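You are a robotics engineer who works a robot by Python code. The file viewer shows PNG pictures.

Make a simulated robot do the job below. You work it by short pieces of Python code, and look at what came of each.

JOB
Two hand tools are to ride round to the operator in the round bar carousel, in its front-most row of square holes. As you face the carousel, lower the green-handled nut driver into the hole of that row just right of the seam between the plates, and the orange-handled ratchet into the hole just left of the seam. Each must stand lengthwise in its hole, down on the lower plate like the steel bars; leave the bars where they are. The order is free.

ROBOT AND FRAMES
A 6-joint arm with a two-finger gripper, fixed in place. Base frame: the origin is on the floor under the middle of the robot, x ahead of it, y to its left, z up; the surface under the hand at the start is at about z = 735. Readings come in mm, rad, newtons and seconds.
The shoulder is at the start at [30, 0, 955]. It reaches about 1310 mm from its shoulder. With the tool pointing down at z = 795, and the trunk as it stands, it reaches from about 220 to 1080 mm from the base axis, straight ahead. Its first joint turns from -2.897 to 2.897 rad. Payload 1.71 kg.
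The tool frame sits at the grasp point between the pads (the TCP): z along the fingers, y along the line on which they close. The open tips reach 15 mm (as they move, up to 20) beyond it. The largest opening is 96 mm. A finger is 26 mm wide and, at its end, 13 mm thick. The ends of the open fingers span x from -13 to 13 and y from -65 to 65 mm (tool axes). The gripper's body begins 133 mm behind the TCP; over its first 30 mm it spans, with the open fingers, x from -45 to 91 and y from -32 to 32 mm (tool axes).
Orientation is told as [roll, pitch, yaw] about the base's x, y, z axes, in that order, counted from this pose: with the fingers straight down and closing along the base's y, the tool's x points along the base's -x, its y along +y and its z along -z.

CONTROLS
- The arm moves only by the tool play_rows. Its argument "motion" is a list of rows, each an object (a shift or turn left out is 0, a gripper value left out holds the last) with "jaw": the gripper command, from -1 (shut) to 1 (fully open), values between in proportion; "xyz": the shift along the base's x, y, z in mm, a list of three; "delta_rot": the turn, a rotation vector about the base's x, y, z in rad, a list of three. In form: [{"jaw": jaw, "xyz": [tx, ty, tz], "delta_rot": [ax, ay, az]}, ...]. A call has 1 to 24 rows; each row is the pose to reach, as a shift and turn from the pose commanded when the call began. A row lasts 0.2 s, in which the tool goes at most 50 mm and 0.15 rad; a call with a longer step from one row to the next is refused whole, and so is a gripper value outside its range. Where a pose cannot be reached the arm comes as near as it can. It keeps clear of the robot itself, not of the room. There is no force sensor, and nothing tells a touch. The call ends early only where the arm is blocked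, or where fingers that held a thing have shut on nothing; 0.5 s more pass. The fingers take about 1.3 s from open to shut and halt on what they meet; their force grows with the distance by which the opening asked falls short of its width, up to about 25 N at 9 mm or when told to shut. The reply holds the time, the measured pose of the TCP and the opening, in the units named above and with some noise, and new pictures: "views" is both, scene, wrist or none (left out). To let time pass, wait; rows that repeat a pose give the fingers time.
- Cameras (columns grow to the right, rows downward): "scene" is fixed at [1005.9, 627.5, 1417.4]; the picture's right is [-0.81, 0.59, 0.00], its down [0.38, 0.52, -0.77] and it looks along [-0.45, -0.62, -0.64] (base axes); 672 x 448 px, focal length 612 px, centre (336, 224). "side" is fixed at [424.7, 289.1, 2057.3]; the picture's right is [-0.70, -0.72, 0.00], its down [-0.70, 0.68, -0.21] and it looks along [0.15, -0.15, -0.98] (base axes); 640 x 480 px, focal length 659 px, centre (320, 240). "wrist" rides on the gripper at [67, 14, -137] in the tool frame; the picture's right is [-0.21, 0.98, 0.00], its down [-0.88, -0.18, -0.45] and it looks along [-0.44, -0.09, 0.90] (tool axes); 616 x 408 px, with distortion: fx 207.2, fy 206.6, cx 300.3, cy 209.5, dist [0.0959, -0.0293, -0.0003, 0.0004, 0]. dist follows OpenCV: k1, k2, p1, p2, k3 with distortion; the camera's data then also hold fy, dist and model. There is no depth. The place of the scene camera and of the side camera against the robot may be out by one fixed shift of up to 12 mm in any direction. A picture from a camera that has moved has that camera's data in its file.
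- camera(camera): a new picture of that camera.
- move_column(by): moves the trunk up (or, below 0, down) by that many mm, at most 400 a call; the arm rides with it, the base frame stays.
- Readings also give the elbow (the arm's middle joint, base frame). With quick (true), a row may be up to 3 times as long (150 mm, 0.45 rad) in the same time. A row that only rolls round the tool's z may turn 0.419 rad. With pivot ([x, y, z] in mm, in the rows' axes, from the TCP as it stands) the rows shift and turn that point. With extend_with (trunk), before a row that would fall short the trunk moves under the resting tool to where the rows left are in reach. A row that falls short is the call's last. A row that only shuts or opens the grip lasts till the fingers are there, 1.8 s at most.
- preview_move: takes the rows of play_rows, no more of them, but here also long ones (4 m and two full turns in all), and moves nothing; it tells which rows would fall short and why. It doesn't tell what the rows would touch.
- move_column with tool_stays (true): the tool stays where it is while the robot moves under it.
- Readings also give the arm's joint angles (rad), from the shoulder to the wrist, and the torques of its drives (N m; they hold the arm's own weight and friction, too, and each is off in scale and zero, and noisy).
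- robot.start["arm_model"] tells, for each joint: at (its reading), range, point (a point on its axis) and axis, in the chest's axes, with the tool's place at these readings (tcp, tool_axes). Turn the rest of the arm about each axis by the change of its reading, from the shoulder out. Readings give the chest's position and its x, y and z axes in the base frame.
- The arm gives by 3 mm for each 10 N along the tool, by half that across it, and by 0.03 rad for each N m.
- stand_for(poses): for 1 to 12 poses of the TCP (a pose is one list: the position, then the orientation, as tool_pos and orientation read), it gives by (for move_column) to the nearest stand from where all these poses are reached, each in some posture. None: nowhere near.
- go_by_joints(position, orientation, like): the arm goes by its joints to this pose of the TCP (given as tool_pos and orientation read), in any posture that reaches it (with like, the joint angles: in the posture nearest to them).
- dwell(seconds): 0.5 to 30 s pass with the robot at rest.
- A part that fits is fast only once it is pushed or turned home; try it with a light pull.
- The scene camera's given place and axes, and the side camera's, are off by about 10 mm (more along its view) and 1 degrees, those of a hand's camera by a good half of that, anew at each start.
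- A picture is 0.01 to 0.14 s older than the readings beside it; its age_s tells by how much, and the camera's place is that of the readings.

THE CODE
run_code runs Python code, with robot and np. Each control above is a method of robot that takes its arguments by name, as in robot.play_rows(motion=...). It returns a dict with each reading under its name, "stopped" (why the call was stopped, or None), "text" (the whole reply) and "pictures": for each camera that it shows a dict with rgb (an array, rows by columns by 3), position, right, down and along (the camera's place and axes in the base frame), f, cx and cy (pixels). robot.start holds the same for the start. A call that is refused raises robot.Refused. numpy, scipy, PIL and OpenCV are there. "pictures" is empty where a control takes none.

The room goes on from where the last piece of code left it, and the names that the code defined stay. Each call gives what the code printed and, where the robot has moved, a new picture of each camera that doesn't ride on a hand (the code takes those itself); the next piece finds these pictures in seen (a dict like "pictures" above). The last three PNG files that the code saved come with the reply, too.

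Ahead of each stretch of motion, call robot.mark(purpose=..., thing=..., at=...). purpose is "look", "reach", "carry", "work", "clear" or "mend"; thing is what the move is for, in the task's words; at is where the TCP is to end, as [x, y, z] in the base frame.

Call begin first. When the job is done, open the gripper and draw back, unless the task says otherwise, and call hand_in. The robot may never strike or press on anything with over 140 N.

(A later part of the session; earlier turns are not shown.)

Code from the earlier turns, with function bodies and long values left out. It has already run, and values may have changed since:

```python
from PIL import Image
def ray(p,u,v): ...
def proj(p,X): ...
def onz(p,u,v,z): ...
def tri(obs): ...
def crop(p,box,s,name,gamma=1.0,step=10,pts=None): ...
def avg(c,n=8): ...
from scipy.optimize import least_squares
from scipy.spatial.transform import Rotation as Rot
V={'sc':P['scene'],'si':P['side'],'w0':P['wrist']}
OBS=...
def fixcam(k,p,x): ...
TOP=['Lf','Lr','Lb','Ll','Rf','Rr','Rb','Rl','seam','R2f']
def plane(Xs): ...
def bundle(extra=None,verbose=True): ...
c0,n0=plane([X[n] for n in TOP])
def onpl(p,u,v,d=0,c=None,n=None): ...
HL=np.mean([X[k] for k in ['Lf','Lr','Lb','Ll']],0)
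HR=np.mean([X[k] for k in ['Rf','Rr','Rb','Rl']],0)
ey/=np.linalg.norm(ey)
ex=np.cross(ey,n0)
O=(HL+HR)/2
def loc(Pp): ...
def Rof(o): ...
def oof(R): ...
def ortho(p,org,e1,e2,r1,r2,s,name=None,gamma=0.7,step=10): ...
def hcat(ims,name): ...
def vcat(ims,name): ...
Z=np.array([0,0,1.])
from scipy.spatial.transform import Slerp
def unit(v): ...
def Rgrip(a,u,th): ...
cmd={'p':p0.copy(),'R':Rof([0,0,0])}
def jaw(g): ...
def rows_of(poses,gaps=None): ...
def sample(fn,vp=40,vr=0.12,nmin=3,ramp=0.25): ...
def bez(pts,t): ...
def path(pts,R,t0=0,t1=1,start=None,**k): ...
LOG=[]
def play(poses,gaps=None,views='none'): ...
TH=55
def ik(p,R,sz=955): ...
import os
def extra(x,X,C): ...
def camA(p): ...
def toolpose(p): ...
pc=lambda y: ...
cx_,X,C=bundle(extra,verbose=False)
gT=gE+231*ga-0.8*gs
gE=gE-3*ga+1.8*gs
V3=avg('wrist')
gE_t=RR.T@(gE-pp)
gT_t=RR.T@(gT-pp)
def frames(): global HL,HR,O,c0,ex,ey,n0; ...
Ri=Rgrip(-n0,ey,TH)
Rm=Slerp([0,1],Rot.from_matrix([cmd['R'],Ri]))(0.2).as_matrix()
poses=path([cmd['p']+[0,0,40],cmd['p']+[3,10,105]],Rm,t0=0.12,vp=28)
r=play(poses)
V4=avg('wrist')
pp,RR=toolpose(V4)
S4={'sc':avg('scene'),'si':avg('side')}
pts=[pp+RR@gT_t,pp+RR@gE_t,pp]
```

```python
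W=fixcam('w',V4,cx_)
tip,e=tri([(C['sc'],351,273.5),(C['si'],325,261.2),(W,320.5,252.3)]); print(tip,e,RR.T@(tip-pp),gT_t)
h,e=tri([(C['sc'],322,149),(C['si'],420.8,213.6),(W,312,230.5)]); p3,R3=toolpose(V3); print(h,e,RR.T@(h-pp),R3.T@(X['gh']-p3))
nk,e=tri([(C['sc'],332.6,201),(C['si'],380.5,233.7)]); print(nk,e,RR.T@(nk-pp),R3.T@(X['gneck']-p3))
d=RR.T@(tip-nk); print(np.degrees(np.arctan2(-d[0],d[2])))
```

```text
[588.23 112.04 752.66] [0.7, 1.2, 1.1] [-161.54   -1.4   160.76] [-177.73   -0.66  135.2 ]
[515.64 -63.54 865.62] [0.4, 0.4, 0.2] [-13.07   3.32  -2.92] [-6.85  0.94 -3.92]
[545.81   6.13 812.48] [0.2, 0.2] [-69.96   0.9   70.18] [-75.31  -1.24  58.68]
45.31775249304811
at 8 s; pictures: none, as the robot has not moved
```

```python
gT_t=RR.T@(tip-pp); gA_t=unit(d); gE_t=gT_t-234*gA_t; print(gE_t)
def Rins(A_t,a,u):
    # tool rotation which puts the held axis A_t on a, hand leaning toward u
    y=unit(np.array([0,1.,0])-A_t*A_t[1]); Bt=np.stack([A_t,y,np.cross(A_t,y)],1)
    a=unit(a); yw=Rgrip(a,u,45)[:,1]; Bw=np.stack([a,yw,np.cross(a,yw)],1)
    return Bw@Bt.T
Ri=Rins(gA_t,-n0,ey); phi=HR+35*n0-Ri@gT_t
poses=path([cmd['p']+[5,20,260],phi+[-170,-40,45],phi],Ri,t1=0.85,vp=42)
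print(len(poses),robot.preview_move(motion=rows_of(poses))['text'])
for p,R in poses: print(p,p+R@gT_t,loc(p+R@gT_t),ik(p,R))
```

```text
[ 4.81  2.77 -3.76]
19 every row is in reach
[517.7  -75.25 864.89] [590.67 112.03 757.46] [-333.68  -41.   -155.44] [ 0.3   0.29  1.47 -1.58]
[518.09 -74.14 877.75] [590.71 110.95 766.38] [-331.09  -42.06 -146.9 ] [ 0.28  0.27  1.47 -1.57]
[519.09 -71.99 899.15] [591.16 109.23 781.23] [-326.43  -43.74 -132.78] [ 0.26  0.23  1.45 -1.56]
[521.31 -68.32 928.98] [592.59 106.96 801.95] [-319.16  -45.96 -113.32] [ 0.23  0.18  1.43 -1.53]
[525.6  -62.51 966.77] [595.89 104.27 828.27] [-308.51  -48.59  -89.02] [ 0.18  0.11  1.42 -1.49]
[ 532.1   -54.97 1006.43] [601.34 101.58 855.98] [-295.39  -51.21  -64.  ] [ 0.12  0.03  1.4  -1.44]
[ 540.83  -46.01 1045.36] [609.03  98.99 883.3 ] [-280.23  -53.74  -39.99] [ 0.06 -0.06  1.4  -1.38]
[ 552.04  -35.62 1083.29] [619.24  96.36 910.08] [-262.83  -56.3   -17.23] [-0.   -0.15  1.4  -1.32]
[ 566.07  -23.83 1119.84] [632.3   93.57 936.06] [-242.91  -59.03    3.97] [-0.07 -0.24  1.42 -1.27]
[ 583.34  -10.65 1154.47] [648.64  90.43 960.93] [-220.17  -62.11   23.17] [-0.13 -0.34  1.44 -1.21]
[ 604.33    3.79 1186.43] [668.76  86.71 984.17] [-194.26  -65.78   39.72] [-0.19 -0.44  1.48 -1.17]
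[ 629.53   19.28 1214.62] [ 693.19   82.13 1005.01] [-164.9   -70.31   52.76] [-0.25 -0.54  1.52 -1.14]
[ 659.28   35.36 1237.52] [ 722.3    76.37 1022.38] [-132.05  -76.03   61.14] [-0.3  -0.64  1.56 -1.12]
[ 693.4    51.22 1253.35] [ 755.95   69.16 1034.93] [-96.21 -83.22  63.61] [-0.34 -0.74  1.61 -1.12]
[ 728.55   64.97 1260.47] [ 790.87   64.79 1041.25] [-60.94 -87.57  59.74] [-0.36 -0.82  1.64 -1.13]
[ 757.15   74.36 1260.55] [ 819.47   74.19 1041.33] [-33.51 -78.18  51.65] [-0.36 -0.82  1.64 -1.13]
[ 777.69   80.17 1257.83] [ 840.01   80.   1038.61] [-14.6  -72.38  43.18] [-0.35 -0.82  1.64 -1.13]
[ 789.94   83.27 1255.19] [ 852.26   83.1  1035.97] [ -3.6  -69.28  37.16] [-0.35 -0.82  1.64 -1.13]
[ 794.01   84.25 1254.15] [ 856.33   84.07 1034.94] [ -0.   -68.32  35.  ] [-0.35 -0.82  1.64 -1.14]
at 8 s; pictures: scene, side
```

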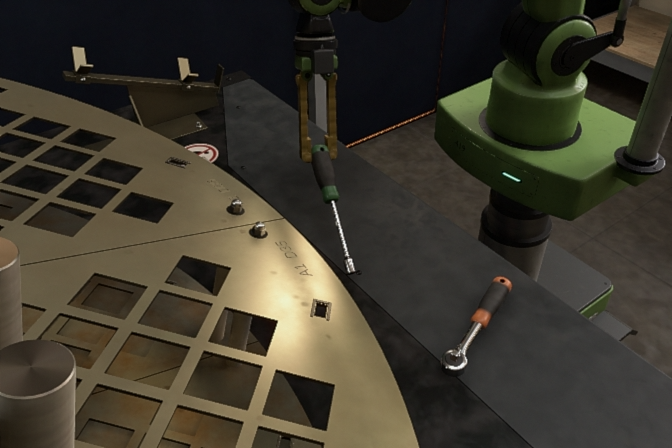

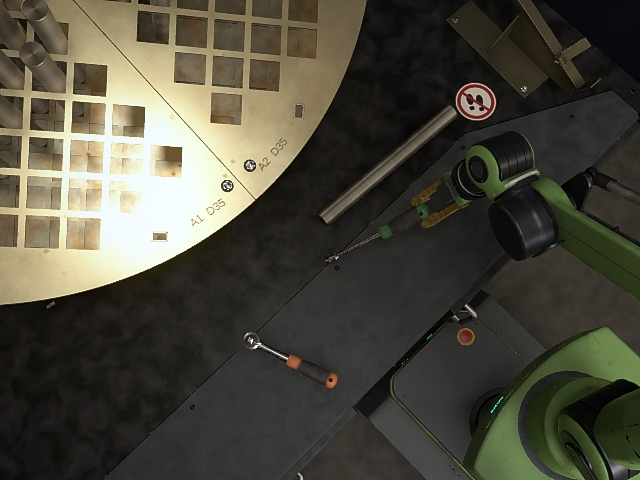

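```python
r=play(poses)
V['w5']=avg('wrist'); pp,RR=toolpose(V['w5']); print(pp,pp-cmd['p'])
S5={'sc':avg('scene'),'si':avg('side')}
W=fixcam('w',V['w5'],cx_)
pts=[pp+RR@gT_t,pp+RR@gE_t]
crop(V['w5'],(130,110,500,380),4,'a.png',gamma=0.9,pts=proj(W,pts+[X[k] for k in TOP]))
crop(S5['sc'],(90,0,250,230),5,'b.png',gamma=0.7,pts=proj(C['sc'],pts))
crop(S5['si'],(100,20,300,180),6,'c.png',gamma=1,pts=proj(C['si'],pts))
```

```text
clock: 9.8
tool_pos: [523.5, -64.2, 957.7]
orientation: [-0.139, -0.134, 1.305]
finger_gap: 0.0
joint angles: [0.197, -0.108, 0.0, 2.114, 0.126, 1.408, -1.504]
joint torques: [1.5, -13.82, -0.47, -14.13, 0.14, 0.05, -0.31]
elbow: [-22.6, 8.7, 1449.4]
joints allow a turn about the tool's z of: [4.363, -1.396]
trunk travel left (down, up): [-122.0, 268.0]
chest position: [14.0, 0.2, 954.1]
chest axes: [[0.9999, 0.0, -0.0158], [0.0, 1.0, -0.0001], [0.0158, 0.0001, 0.9999]]
stopped in row 5: the held thing left the tool; the commanded pose is now the measured one
stopped stopped in row 5: the held thing left the tool; the commanded pose is now the measured one
err [-270.51 -148.45 -296.45] [912.3  -6.3 -76.4] mrad
[521.94 -65.37 958.96] [-272.06 -149.62 -295.19]
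at 11 s; pictures: scene, side, a.png, b.png, c.png
```

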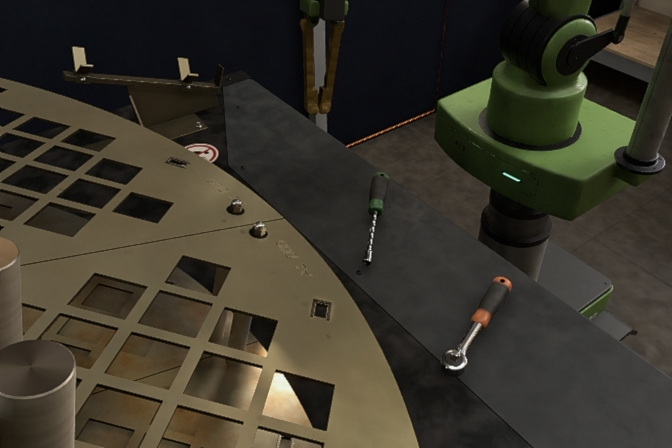

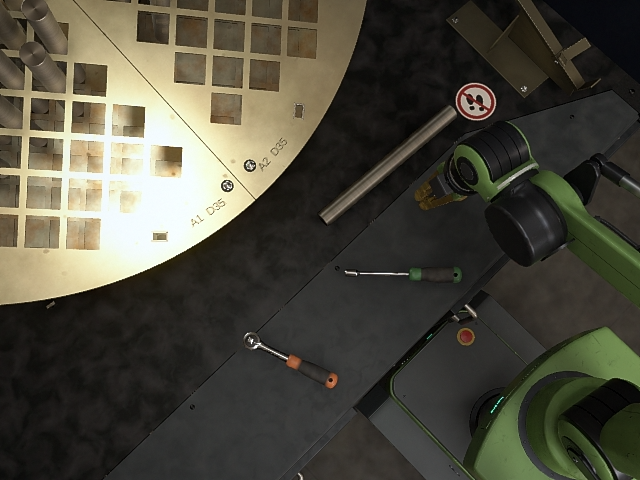

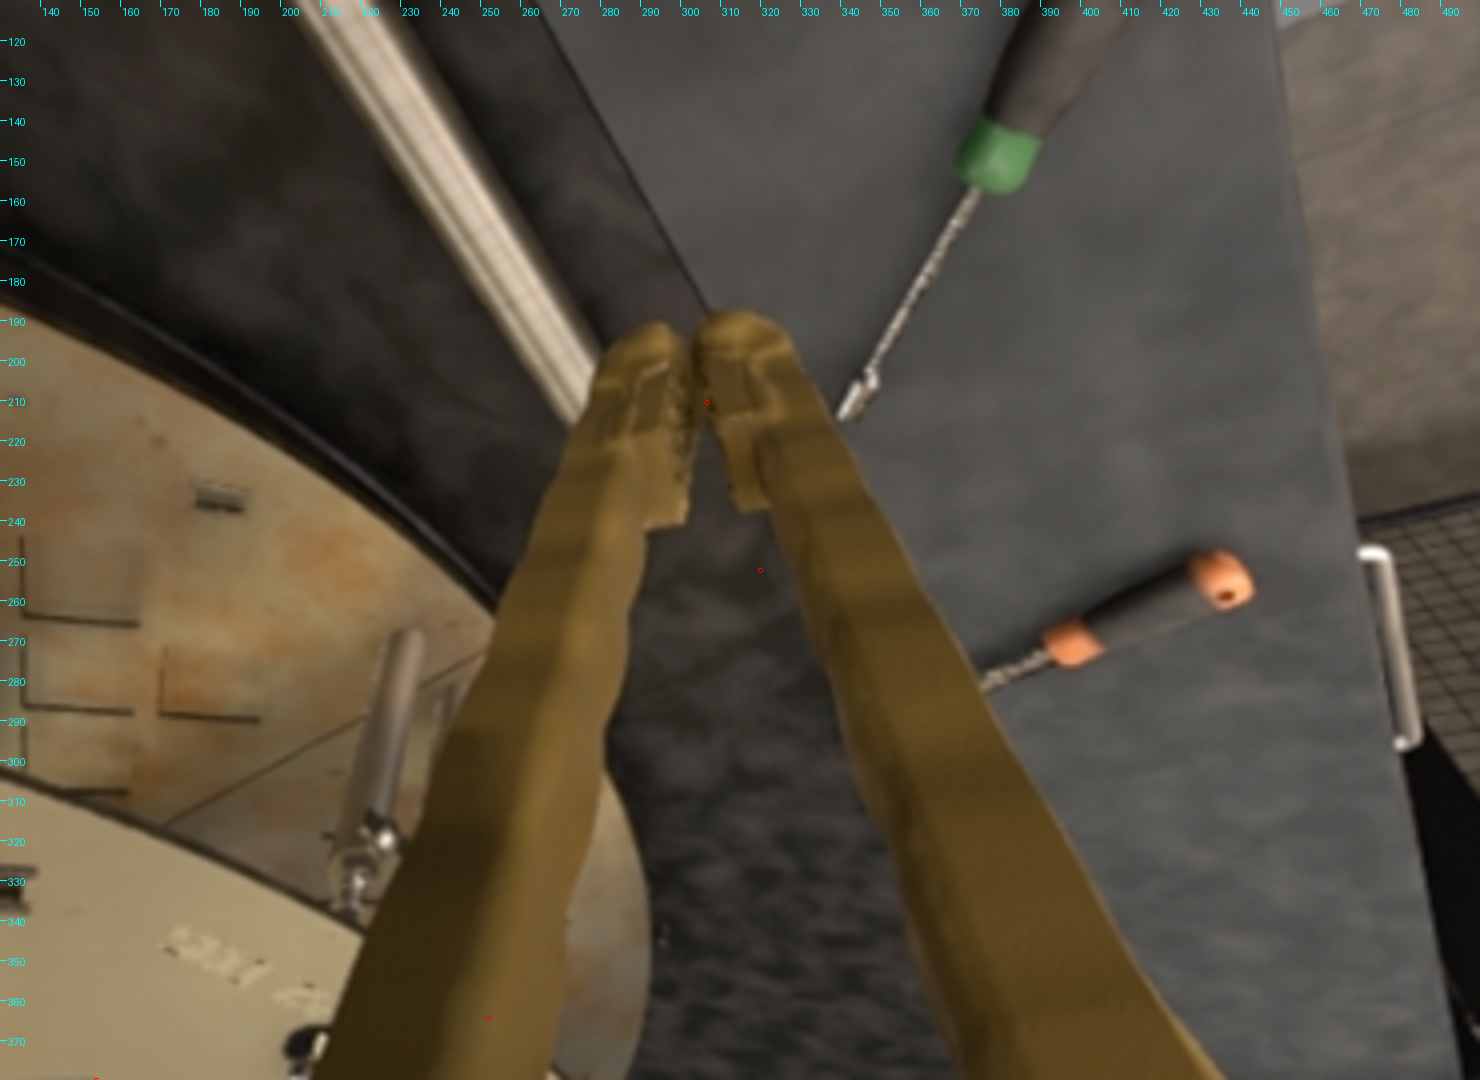

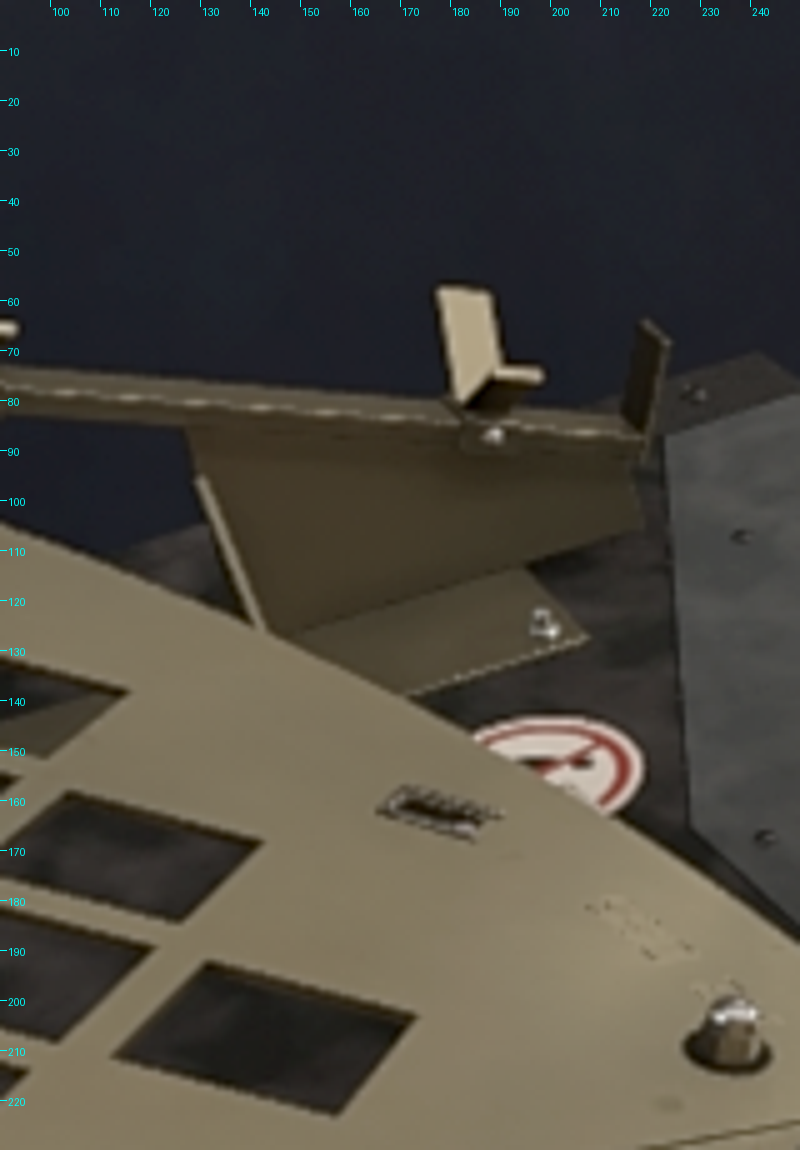

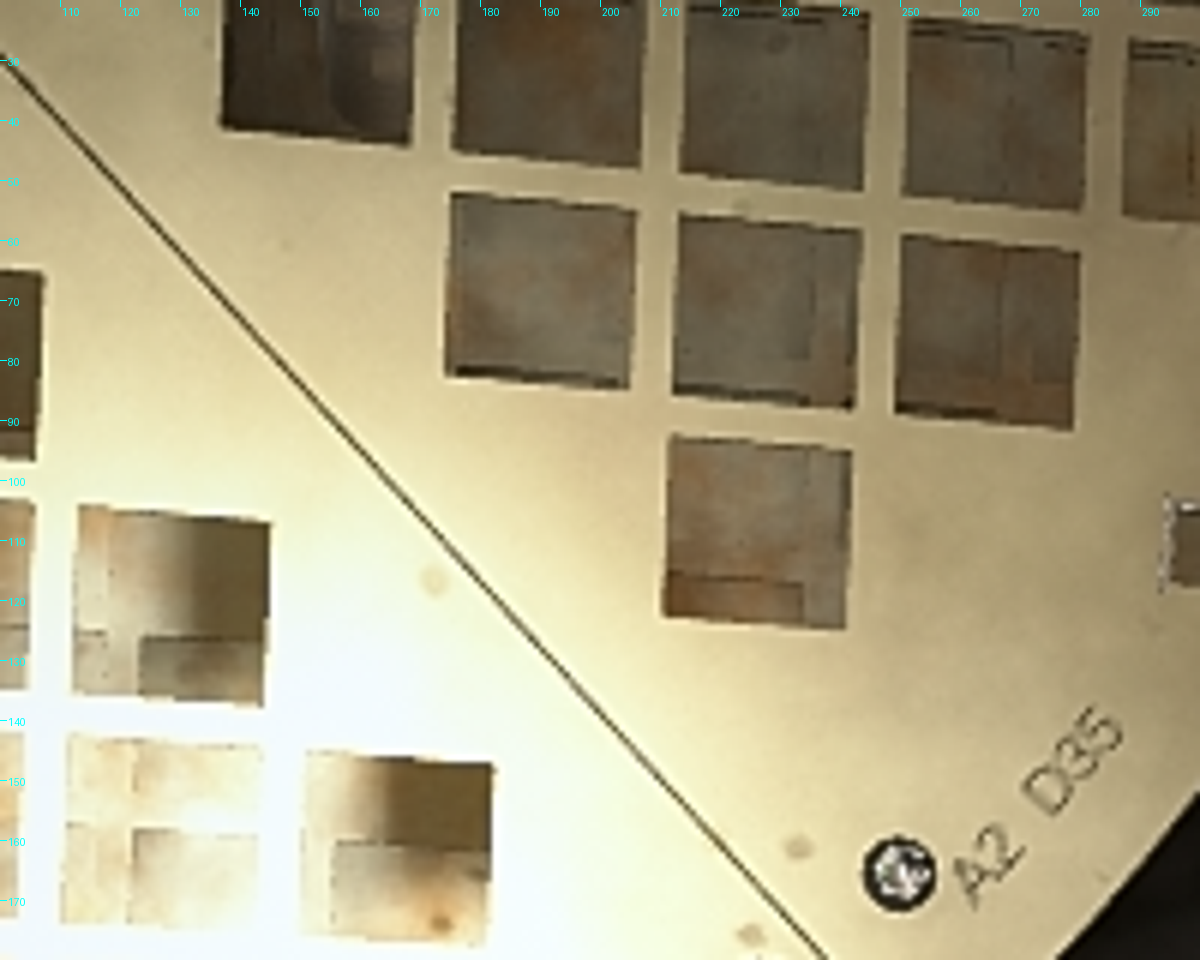

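```python
cmd['p']=(pp+np.array(r['tool_pos']))/2; cmd['R']=Rot.from_matrix([RR,Rof(r['orientation'])]).mean().as_matrix()
def play(poses,gaps=None,views='none'):
    r=robot.play_rows(motion=rows_of(poses,gaps),views=views)
    cmd['p'],cmd['R']=poses[-1][0].copy(),poses[-1][1].copy()
    LOG.append(r); print({k:r[k] for k in ['clock','tool_pos','orientation','finger_gap','joint angles','joint torques','stopped']})
    if r['stopped']: cmd['p'],cmd['R']=np.array(r['tool_pos']),Rof(r['orientation'])
    print('err',np.array(r['tool_pos'])-cmd['p'],np.round(Rot.from_matrix(Rof(r['orientation'])@cmd['R'].T).as_rotvec()*1000,1),'mrad')
    return r
ims=[ortho(dict(C['sc'],rgb=S5['sc']['rgb']),pp,RR[:,1],RR[:,2],(-35,35),(-50,30),8)]
p4,R4=toolpose(V4)
ims.append(ortho(dict(C['sc'],rgb=S4['sc']['rgb']),p4,R4[:,1],R4[:,2],(-45,45),(-50,30),8))
hcat(ims,'a.png')
crop(S5['sc'],(345,160,410,280),7,'t1.png',gamma=0.6); crop(S5['si'],(330,250,470,300),7,'t2.png',gamma=0.6)
hcat([Image.open('t1.png'),Image.open('t2.png')],'b.png'); os.remove('t1.png'); os.remove('t2.png')
crop(V['w5'],(320,50,480,290),5,'c.png',gamma=0.7)
```

```text
at 11 s; pictures: a.png, b.png, c.png
```

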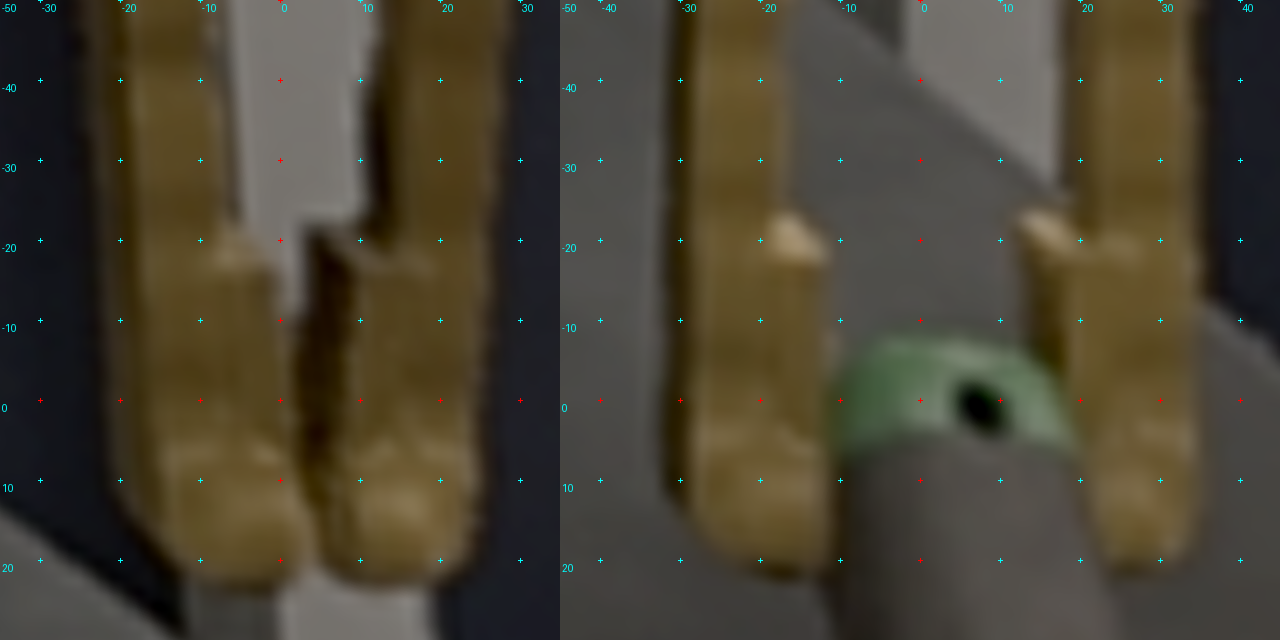

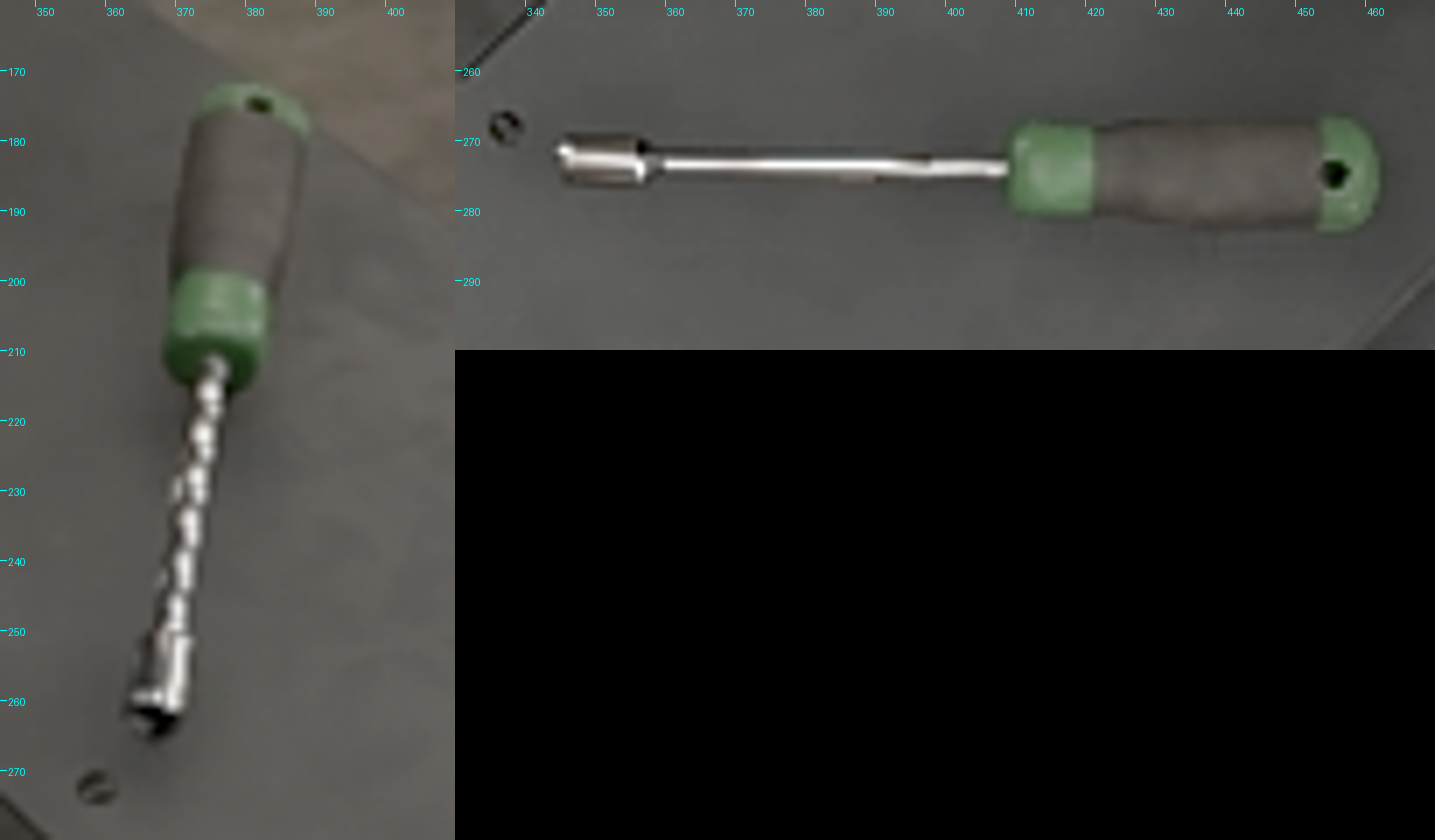

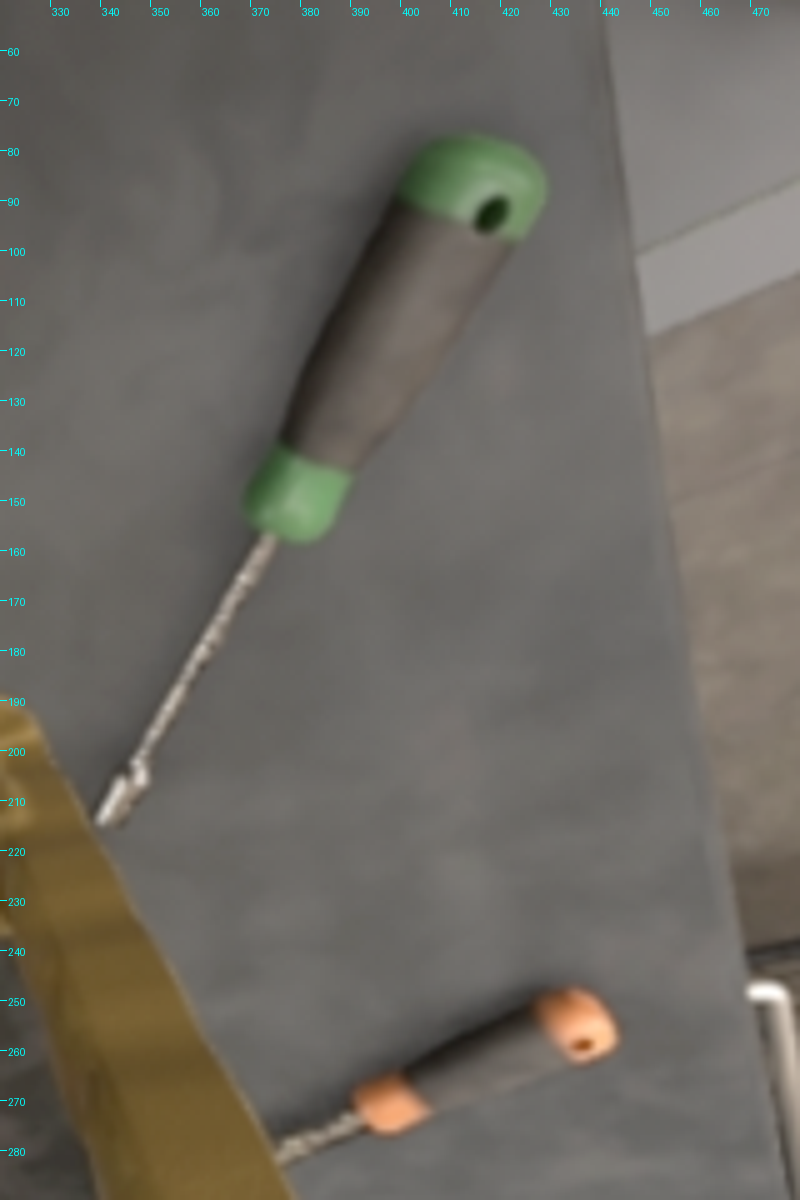

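```python
OBS['oh']['w5']=(436.5,258.8)
OBS['gh2']={'sc':(382,174.8),'si':(455.7,274.7),'w5':(418.2,92.8)}
OBS['gneck2']={'sc':(375.8,212.3),'si':(409,274.2)}
OBS['gtip2']={'sc':(366.7,262.5),'si':(344.7,272.6),'w5':(341.8,215)}
OBS['p1b']={'w1':(166.1,322),'w5':(169.5,288.8)}
OBS['p1l']={'w1':(193,313.7),'w5':(195.3,290.3)}
OBS['p1r']['w5']=(170.2,271.3)
OBS['p2l']['w5']=(164.8,266.3); OBS['p2r']['w5']=(135,243.7)
from scipy.sparse import lil_matrix
def jig(p,y):
    q=dict(p); q['position']=np.array(p['position'])+y[:3]; B=Rot.from_rotvec(y[3:]).as_matrix()@np.stack([p['right'],p['down'],p['along']],1); q['right'],q['down'],q['along']=B.T; return q
def bundle(extra=None,verbose=True):
    names=list(OBS); wk=[k for k in V if k[0]=='w']
    X0=np.array([tri([(fixcam(k,V[k],cx_),*uv) for k,uv in OBS[n].items()])[0] for n in names])
    sig=np.array([6,6,12,.012,.012,.012]*2+[3.5,3.5,6,.008,.008,.008]+[6,6,6]+[.8,.8,.8,.002,.002,.002]*len(wk)); m=len(sig)
    idx={k:[i for i,n in enumerate(names) if k in OBS[n]] for k in V}; UV={k:np.array([OBS[names[i]][k] for i in idx[k]]) for k in V}
    def res(z,ret=False):
        x=z[:m]; XX=z[m:].reshape(-1,3); X=dict(zip(names,XX))
        C={k:fixcam(k,p,x) for k,p in V.items()}
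        for j,k in enumerate(wk): C[k]=jig(C[k],x[21+6*j:27+6*j])
        r=[x/sig]; e={}
        for k in V:
            if idx[k]:
                d=proj(C[k],XX[idx[k]])-UV[k]; r.append(d.ravel()/0.35)
                if ret:
                    for i,dd in zip(idx[k],d): e[names[i],k]=dd
        T=np.array([X[n] for n in TOP]); c,nn=plane(T); r.append((T-c)@nn/0.3)
        if extra: r.append(extra(x,X,C))
        if ret: return x,X,C,e
        return np.concatenate(r)
    s=least_squares(res,np.r_[cx_[:21],np.zeros(m-21),X0.ravel()],x_scale=np.r_[sig,np.ones(X0.size)*3],loss='soft_l1',f_scale=2)
    x,X,C,e=res(s.x,True)
    cov=np.linalg.inv(s.jac.T@s.jac); sd=np.sqrt(np.diag(cov))
    if verbose:
        print('cams',np.round(x/sig,1))
        for i,n in enumerate(names): print(n,X[n],'sd',sd[m+3*i:m+3+3*i].round(1),{k:round(float(np.linalg.norm(e[n,k])),1) for k in OBS[n]})
        c,nn=plane([X[n] for n in TOP]); print('top',c,nn.round(4).tolist(),np.degrees(np.arccos(nn[2])))
    return x,X,C
cx_,X,C=bundle(extra); frames()
ga=unit((X['gtip2']-X['gh2'])*[1,1,0]); gE=X['gh2']-14.5*ga; gE[2]=749
vcat([ortho(p,gE,ga,np.cross(ga,Z),(-25,250),(-30,30),5) for p in [dict(C['si'],rgb=S5['si']['rgb']),dict(C['sc'],rgb=S5['sc']['rgb']),C['w5']]],'b.png')
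for th in [60,65,70]:
    Rg=Rgrip(ga,Z,th); pg=gE+36*ga; pg[2]=757; print(th,pg,robot.preview_move(motion=rows_of([(pg-50*Rg[:,2],Rg),(pg,Rg)]))['text'])
```

```text
cams [ 0.5  0.2 -1.6  0.2  0.5  1.  -0.2 -0.1  0.5  0.4  0.5 -0.2 -1.2 -0.1 -0.   1.1  0.2  0.2  0.1  0.9  0.  -0.4  0.1 -0.3  0.3  0.4  0.2 -0.6 -0.9  0.4  0.1
 -0.   0.3  0.5 -0.1 -0.  -0.2 -0.1 -0.6  0.4  1.  -0.4  0.2 -0.  -0. ]
Lf [830.54 218.11 992.19] sd [2.1 1.9 2.2] {'si': 0.3, 'sc': 0.2, 'w0': 0.0}
Lr [ 865.51  181.75 1002.34] sd [2.1 1.8 2.2] {'si': 0.1, 'sc': 0.1, 'w0': 0.1}
Lb [ 899.99  217.98 1012.84] sd [2.3 2.1 2.3] {'si': 0.2, 'sc': 0.1}
Ll [ 865.05  254.22 1002.49] sd [2.3 2.1 2.2] {'si': 0.1, 'sc': 0.2, 'w0': 0.1}
Rf [830.44  81.99 991.64] sd [1.8 1.6 2.2] {'si': 0.2, 'sc': 0.2}
Rr [ 865.37   45.48 1001.88] sd [1.9 1.6 2.2] {'si': 0.2, 'sc': 0.2}
Rb [ 900.1    82.21 1012.47] sd [2.1 1.8 2.3] {'si': 0.2, 'sc': 0.2}
Rl [ 865.01  118.68 1002.23] sd [2.  1.7 2.2] {'si': 0.2, 'sc': 0.2}
seam [723.67 150.34 960.35] sd [1.6 1.5 2.1] {'si': 0.2, 'sc': 0.1, 'w0': 0.1}
wa1 [771.12 170.1  976.11] sd [1.8 1.6 2.1] {'si': 0.0, 'sc': 0.1, 'w0': 0.1}
sqR [784.01 -11.03 978.8 ] sd [1.5 1.3 2.1] {'si': 0.2, 'sc': 0.3, 'w0': 0.1}
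R2f [830.8   -6.89 991.64] sd [1.7 1.4 2.2] {'si': 0.7, 'sc': 0.3, 'w0': 0.2}
gh [512.72 -83.04 765.89] sd [1.  1.1 1.9] {'si': 0.1, 'sc': 0.2, 'w0': 0.3, 'w1': 0.2, 'w2': 0.1}
oh [415.8  264.84 760.1 ] sd [1.8 1.9 2.1] {'si': 0.2, 'sc': 0.1, 'w0': 0.3, 'w1': 0.9, 'w5': 0.3}
s1 [564.7  100.1  735.92] sd [1.2 1.3 2. ] {'si': 0.2, 'sc': 0.1, 'w0': 0.2, 'w1': 0.3, 'w2': 0.2}
s2 [565.12 492.25 736.53] sd [2.4 3.  2.1] {'si': 0.3, 'w0': 0.2}
s3 [ 564.65 -271.41  736.44] sd [1.4 1.9 2.1] {'sc': 0.1, 'w0': 0.1}
s4 [ 450.45 -490.45  736.06] sd [2.1 2.9 2.1] {'si': 0.1, 'sc': 0.3, 'w0': 0.1}
s5 [ 398.57 -628.39  735.57] sd [2.7 3.9 2.7] {'si': 0.1, 'sc': 0.1}
c1 [ 549.82 -449.08  737.59] sd [1.9 2.8 2.4] {'si': 0.3, 'sc': 0.3, 'w0': 0.1}
c2 [ 793.95 -460.79  739.96] sd [2.5 3.4 3.3] {'si': 0.0, 'w0': 0.0}
c3 [ 583.45 -297.38  734.61] sd [1.5 2.1 2.4] {'sc': 0.4, 'w0': 0.4}
c4 [ 430.78 -600.76  734.16] sd [2.6 3.7 2.7] {'si': 0.2, 'sc': 0.2}
b1 [ 550.58 -515.82  807.98] sd [2.  3.1 2.3] {'si': 0.2, 'sc': 0.2, 'w0': 0.2}
b2 [ 756.85 -526.98  883.35] sd [2.2 3.3 2.3] {'sc': 0.3, 'w0': 0.2}
gneck [544.88   2.44 752.65] sd [1.1 1.1 2.1] {'si': 0.9, 'sc': 0.2, 'w0': 0.3}
gtip [587.35 122.89 746.63] sd [1.3 1.3 2.1] {'si': 0.1, 'sc': 0.4, 'w0': 0.3}
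p3r [ 919.59 -131.9   813.97] sd [2.7 1.8 2.1] {'w0': 0.4, 'w1': 0.2}
p3b [956.62 -96.24 823.05] sd [2.9 1.9 2.1] {'w0': 0.3, 'w1': 0.1}
p3l [922.34 -60.31 812.88] sd [2.7 1.8 2.1] {'w0': 0.5, 'w1': 0.2}
p2r [921.03 -43.03 813.02] sd [2.1 1.7 2. ] {'w0': 0.1, 'w1': 0.1, 'sc': 0.3, 'w5': 0.2}
p2l [921.32  28.85 812.93] sd [2.7 1.8 2.2] {'w0': 0.3, 'w1': 0.0, 'w5': 0.2}
p1r [919.97  45.3  814.03] sd [2.3 1.8 2.1] {'w0': 0.2, 'w1': 0.3, 'si': 0.0, 'w5': 0.5}
lsqR [840.3  -10.42 789.72] sd [2.2 1.6 2.1] {'w0': 0.3, 'w1': 0.2}
lsqL [839.49 310.61 789.15] sd [3.2 2.9 2.7] {'w0': 0.5, 'w1': 0.8}
gh2 [389.29 -54.24 766.13] sd [1.4 1.3 2.3] {'sc': 0.3, 'si': 0.1, 'w5': 0.2}
gneck2 [454.24   7.67 747.89] sd [1.3 1.4 2.3] {'sc': 0.2, 'si': 0.2}
gtip2 [546.77  97.96 746.87] sd [1.2 1.3 2.1] {'sc': 0.3, 'si': 0.3, 'w5': 0.4}
p1b [956.64  82.97 823.01] sd [3.7 2.4 2.4] {'w1': 0.1, 'w5': 0.1}
p1l [921.26 118.96 812.92] sd [3.6 2.5 2.4] {'w1': 0.2, 'w5': 0.3}
top [847.65 134.39 997.01] [-0.2842, -0.0029, 0.9587] 16.514353118714865
60 [404.75 -39.3  757.  ] would fall short: row 1, 2 (row 1: the arm would meet the robot's body; short by 65.0 mm and 0.192 rad; the last pose is in reach with the trunk moved by -50.0 mm; with extend_with the robot looks for a place from which the rows are in reach)
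65 [404.75 -39.3  757.  ] would fall short: row 2 (row 2: joint 3 at its end (1 is at the shoulder); short by 8.0 mm and 0.0 rad; the last pose is in reach with the trunk moved by -50.0 mm; with extend_with the robot looks for a place from which the rows are in reach)
70 [404.75 -39.3  757.  ] every row is in reach
at 11 s; pictures: scene, side, b.png
```

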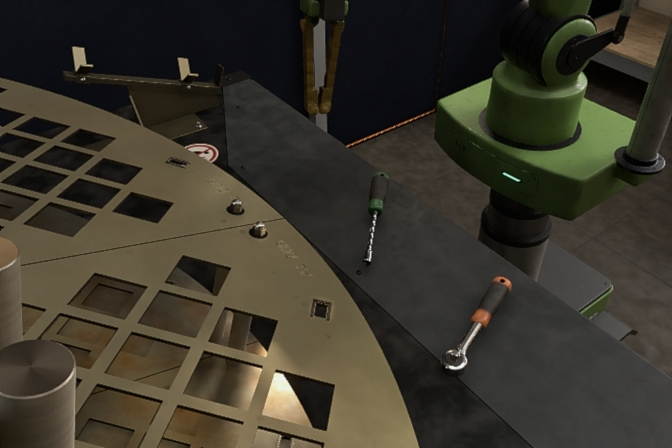

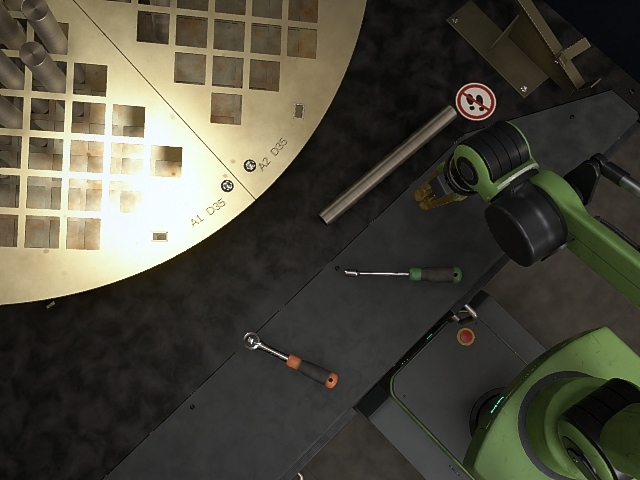

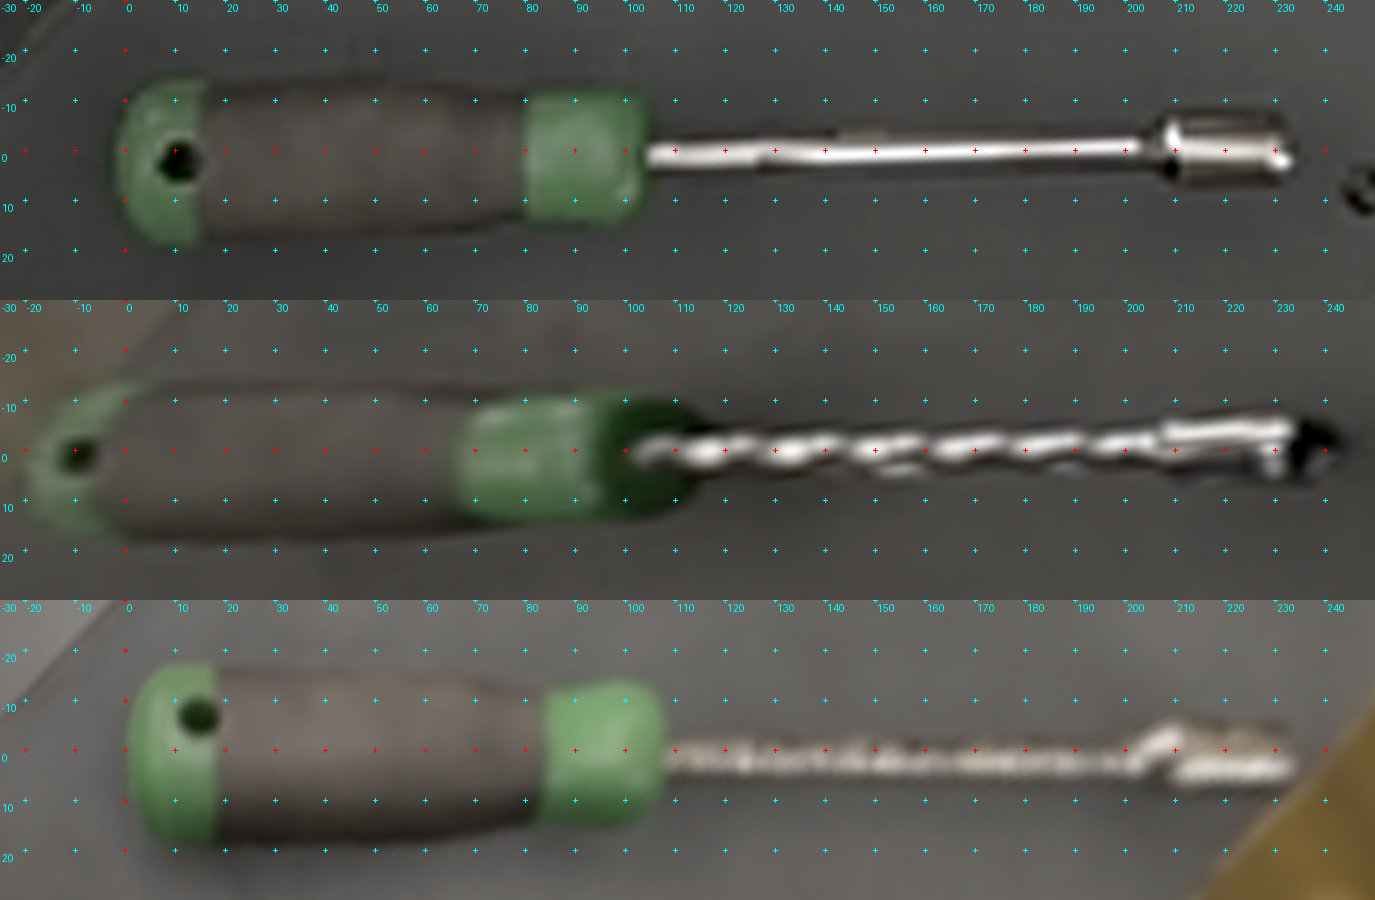

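```python
gs=np.cross(ga,Z); gT=gE+232*ga-0.7*gs; gT[2]=746.8; gE=gE-1*ga+1.7*gs; gE[2]=751; gA=unit(gT-gE)
Rg=Rgrip(gA,Z,69); pg=gE+36*gA; pg[2]=757.5
pre=pg-35*Rg[:,2]
poses=path([pre+70*Z,pre],Rg,t1=0.9); n=len(poses); gaps=list(np.minimum(60,np.linspace(15,85,n)))
print(n,robot.preview_move(motion=rows_of(poses+[(pg,Rg)],gaps+[60]))['text'])
robot.mark(purpose='mend',thing='green-handled nut driver',at=pg.tolist())
r=play(poses,gaps)
def state(r=None):
    global pp,RR,W,SS
    v=avg('wrist'); pp,RR=toolpose(v); W=fixcam('w',v,cx_); SS={'sc':dict(C['sc'],rgb=avg('scene')['rgb']),'si':dict(C['si'],rgb=avg('side')['rgb'])}
    print('cam pose',pp,'err',pp-cmd['p'],Rot.from_matrix(RR@cmd['R'].T).as_rotvec()*1000)
    return v
V['w6']=state()
crop(W,(200,120,440,330),5,'a.png',gamma=0.7,pts=proj(W,[X['gh2'],X['s1'],gT,X['oh']]))
```

```text
8 every row is in reach
{'clock': 12.8, 'tool_pos': [394.9, -47.8, 788.1], 'orientation': [0.0, -0.344, 0.779], 'finger_gap': 60.1, 'joint angles': [0.354, 0.049, 0.0, 2.728, 0.319, 1.414, -1.161], 'joint torques': [0.43, -12.18, -0.79, -7.41, 0.33, 0.12, -0.22], 'stopped': None}
err [-1.54  1.55 -2.3 ] [-3.2  3.2  0.3] mrad
cam pose [395.4  -46.75 789.31] err [-1.04  2.59 -1.08] [-1.31  1.28  1.9 ]
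at 13 s; pictures: scene, side, a.png
```

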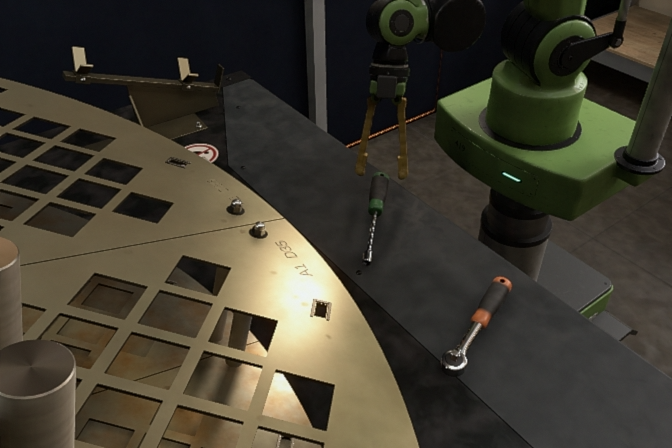

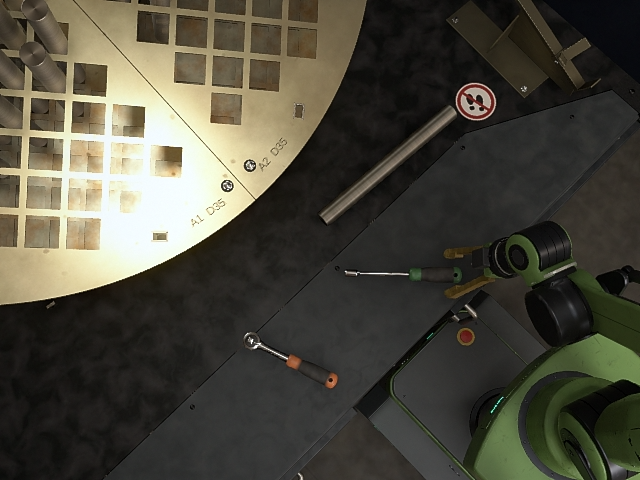

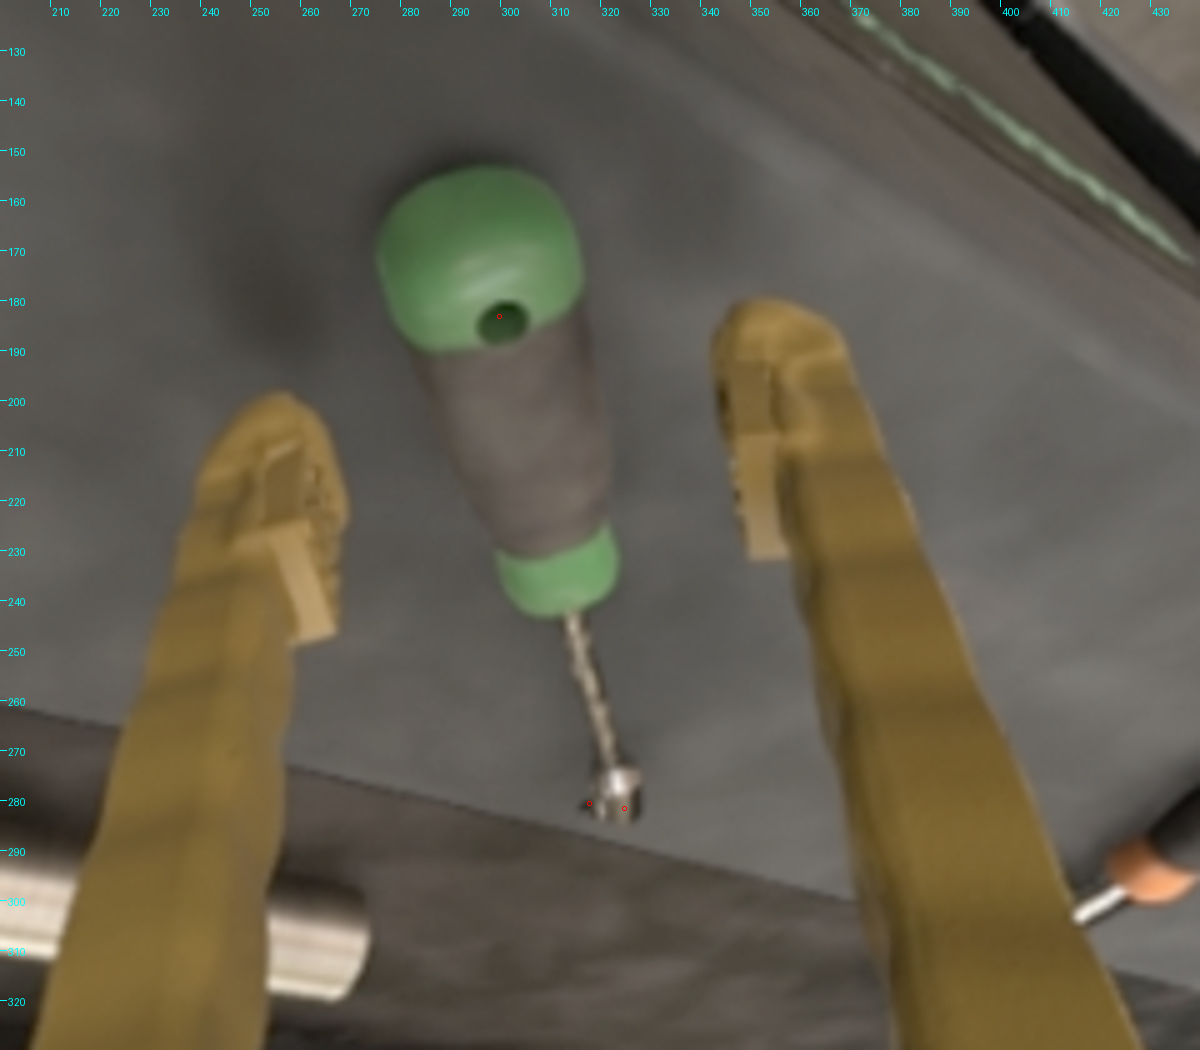

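```python
OBS['gh2']['w6']=(300.5,184.5)
err=np.array([-1.2,1.8,-1.4])
poses=path([pg-err],Rg,vp=25)
r=play(poses+[poses[-1]],[60]*len(poses)+[0])
V7=state(); p7,R7=pp,RR
gE_t=RR.T@(gE-pp); gT_t=RR.T@(gT-pp); print(gE_t,gT_t)
crop(W,(200,120,440,330),5,'a.png',gamma=0.7,pts=proj(W,[X['gh2'],X['s1'],gT]))
```

```text
{'clock': 14.7, 'tool_pos': [405.7, -41.8, 757.0], 'orientation': [0.0, -0.342, 0.779], 'finger_gap': 32.7, 'joint angles': [0.323, 0.192, 0.0, 2.873, 0.312, 1.405, -1.129], 'joint torques': [1.66, -14.3, -0.26, -5.25, 0.39, -0.02, -0.3], 'stopped': None}
err [-0.44  0.95 -1.9 ] [-4.6  4.6  0.3] mrad
cam pose [405.34 -41.75 757.16] err [-0.8   1.01 -1.74] [-2.11  4.74  1.79]
[35.7   0.9  -6.23] [-182.27    0.47   76.23]
at 15 s; pictures: scene, side, a.png
```

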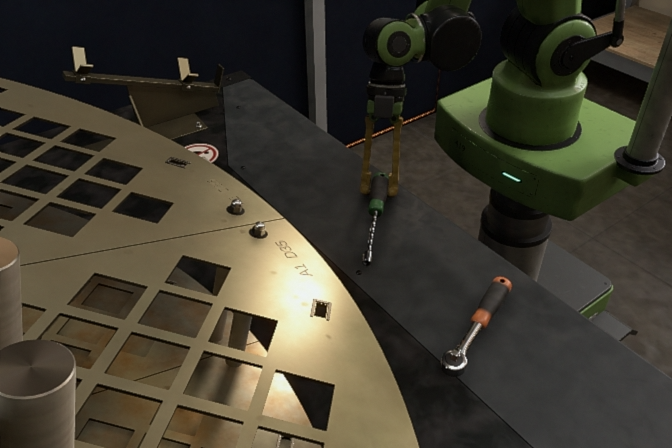

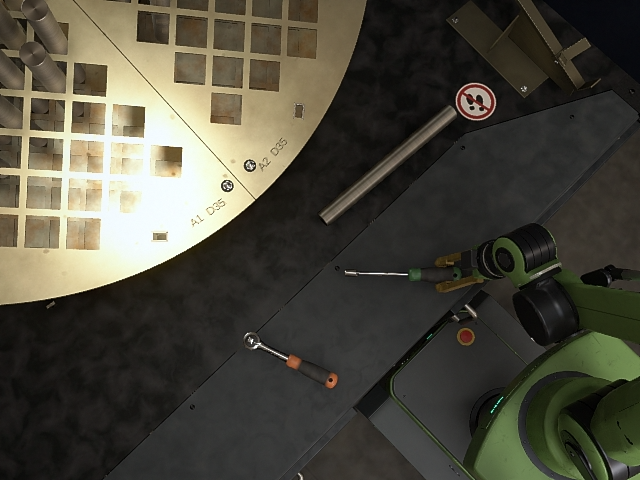

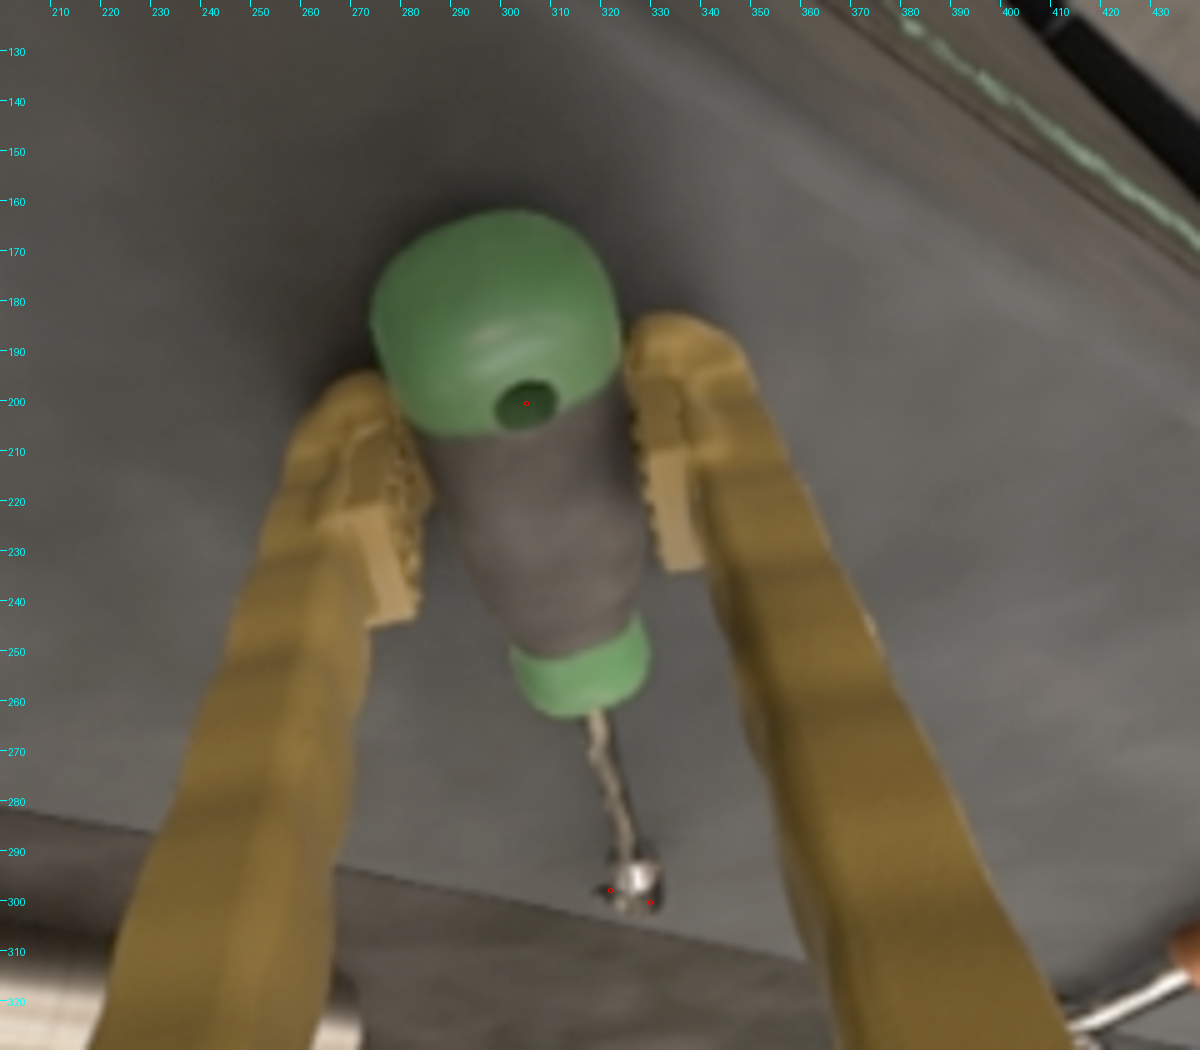

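```python
gA_t=unit(gT_t-gE_t); uR=unit(ey-0.2*ex)
Ri=Rins(gA_t,-n0,uR)
robot.mark(purpose='carry',thing='green-handled nut driver',at=(HR+23*n0+6*ey-8*ex).tolist())
Rm=Slerp([0,1],Rot.from_matrix([cmd['R'],Ri]))(0.12).as_matrix()
poses=path([cmd['p']+[0,0,35],cmd['p']+[8,8,75]],Rm,t0=0.15,vp=25)
print([round((p+R@gT_t)[2]) for p,R in poses])
r=play(poses)
V8=state()
crop(W,(200,120,440,330),5,'a.png',gamma=0.7,pts=proj(W,[pp+RR@gT_t,pp+RR@R7.T@(X['gh2']-p7)]))
```

```text
[758, 769, 779, 789, 793]
{'clock': 16.2, 'tool_pos': [415.3, -34.7, 833.2], 'orientation': [-0.109, -0.182, 0.871], 'finger_gap': 32.7, 'joint angles': [0.159, -0.12, 0.0, 2.485, 0.103, 1.367, -1.033], 'joint torques': [0.74, -9.28, -0.55, -11.04, 0.3, -0.07, -0.28], 'stopped': None}
err [ 1.16  0.05 -0.7 ] [ 0.3  4.3 -2. ] mrad
cam pose [412.24 -34.74 833.52] err [-1.9   0.01 -0.38] [2.2  2.57 0.88]
at 16 s; pictures: scene, side, a.png
```

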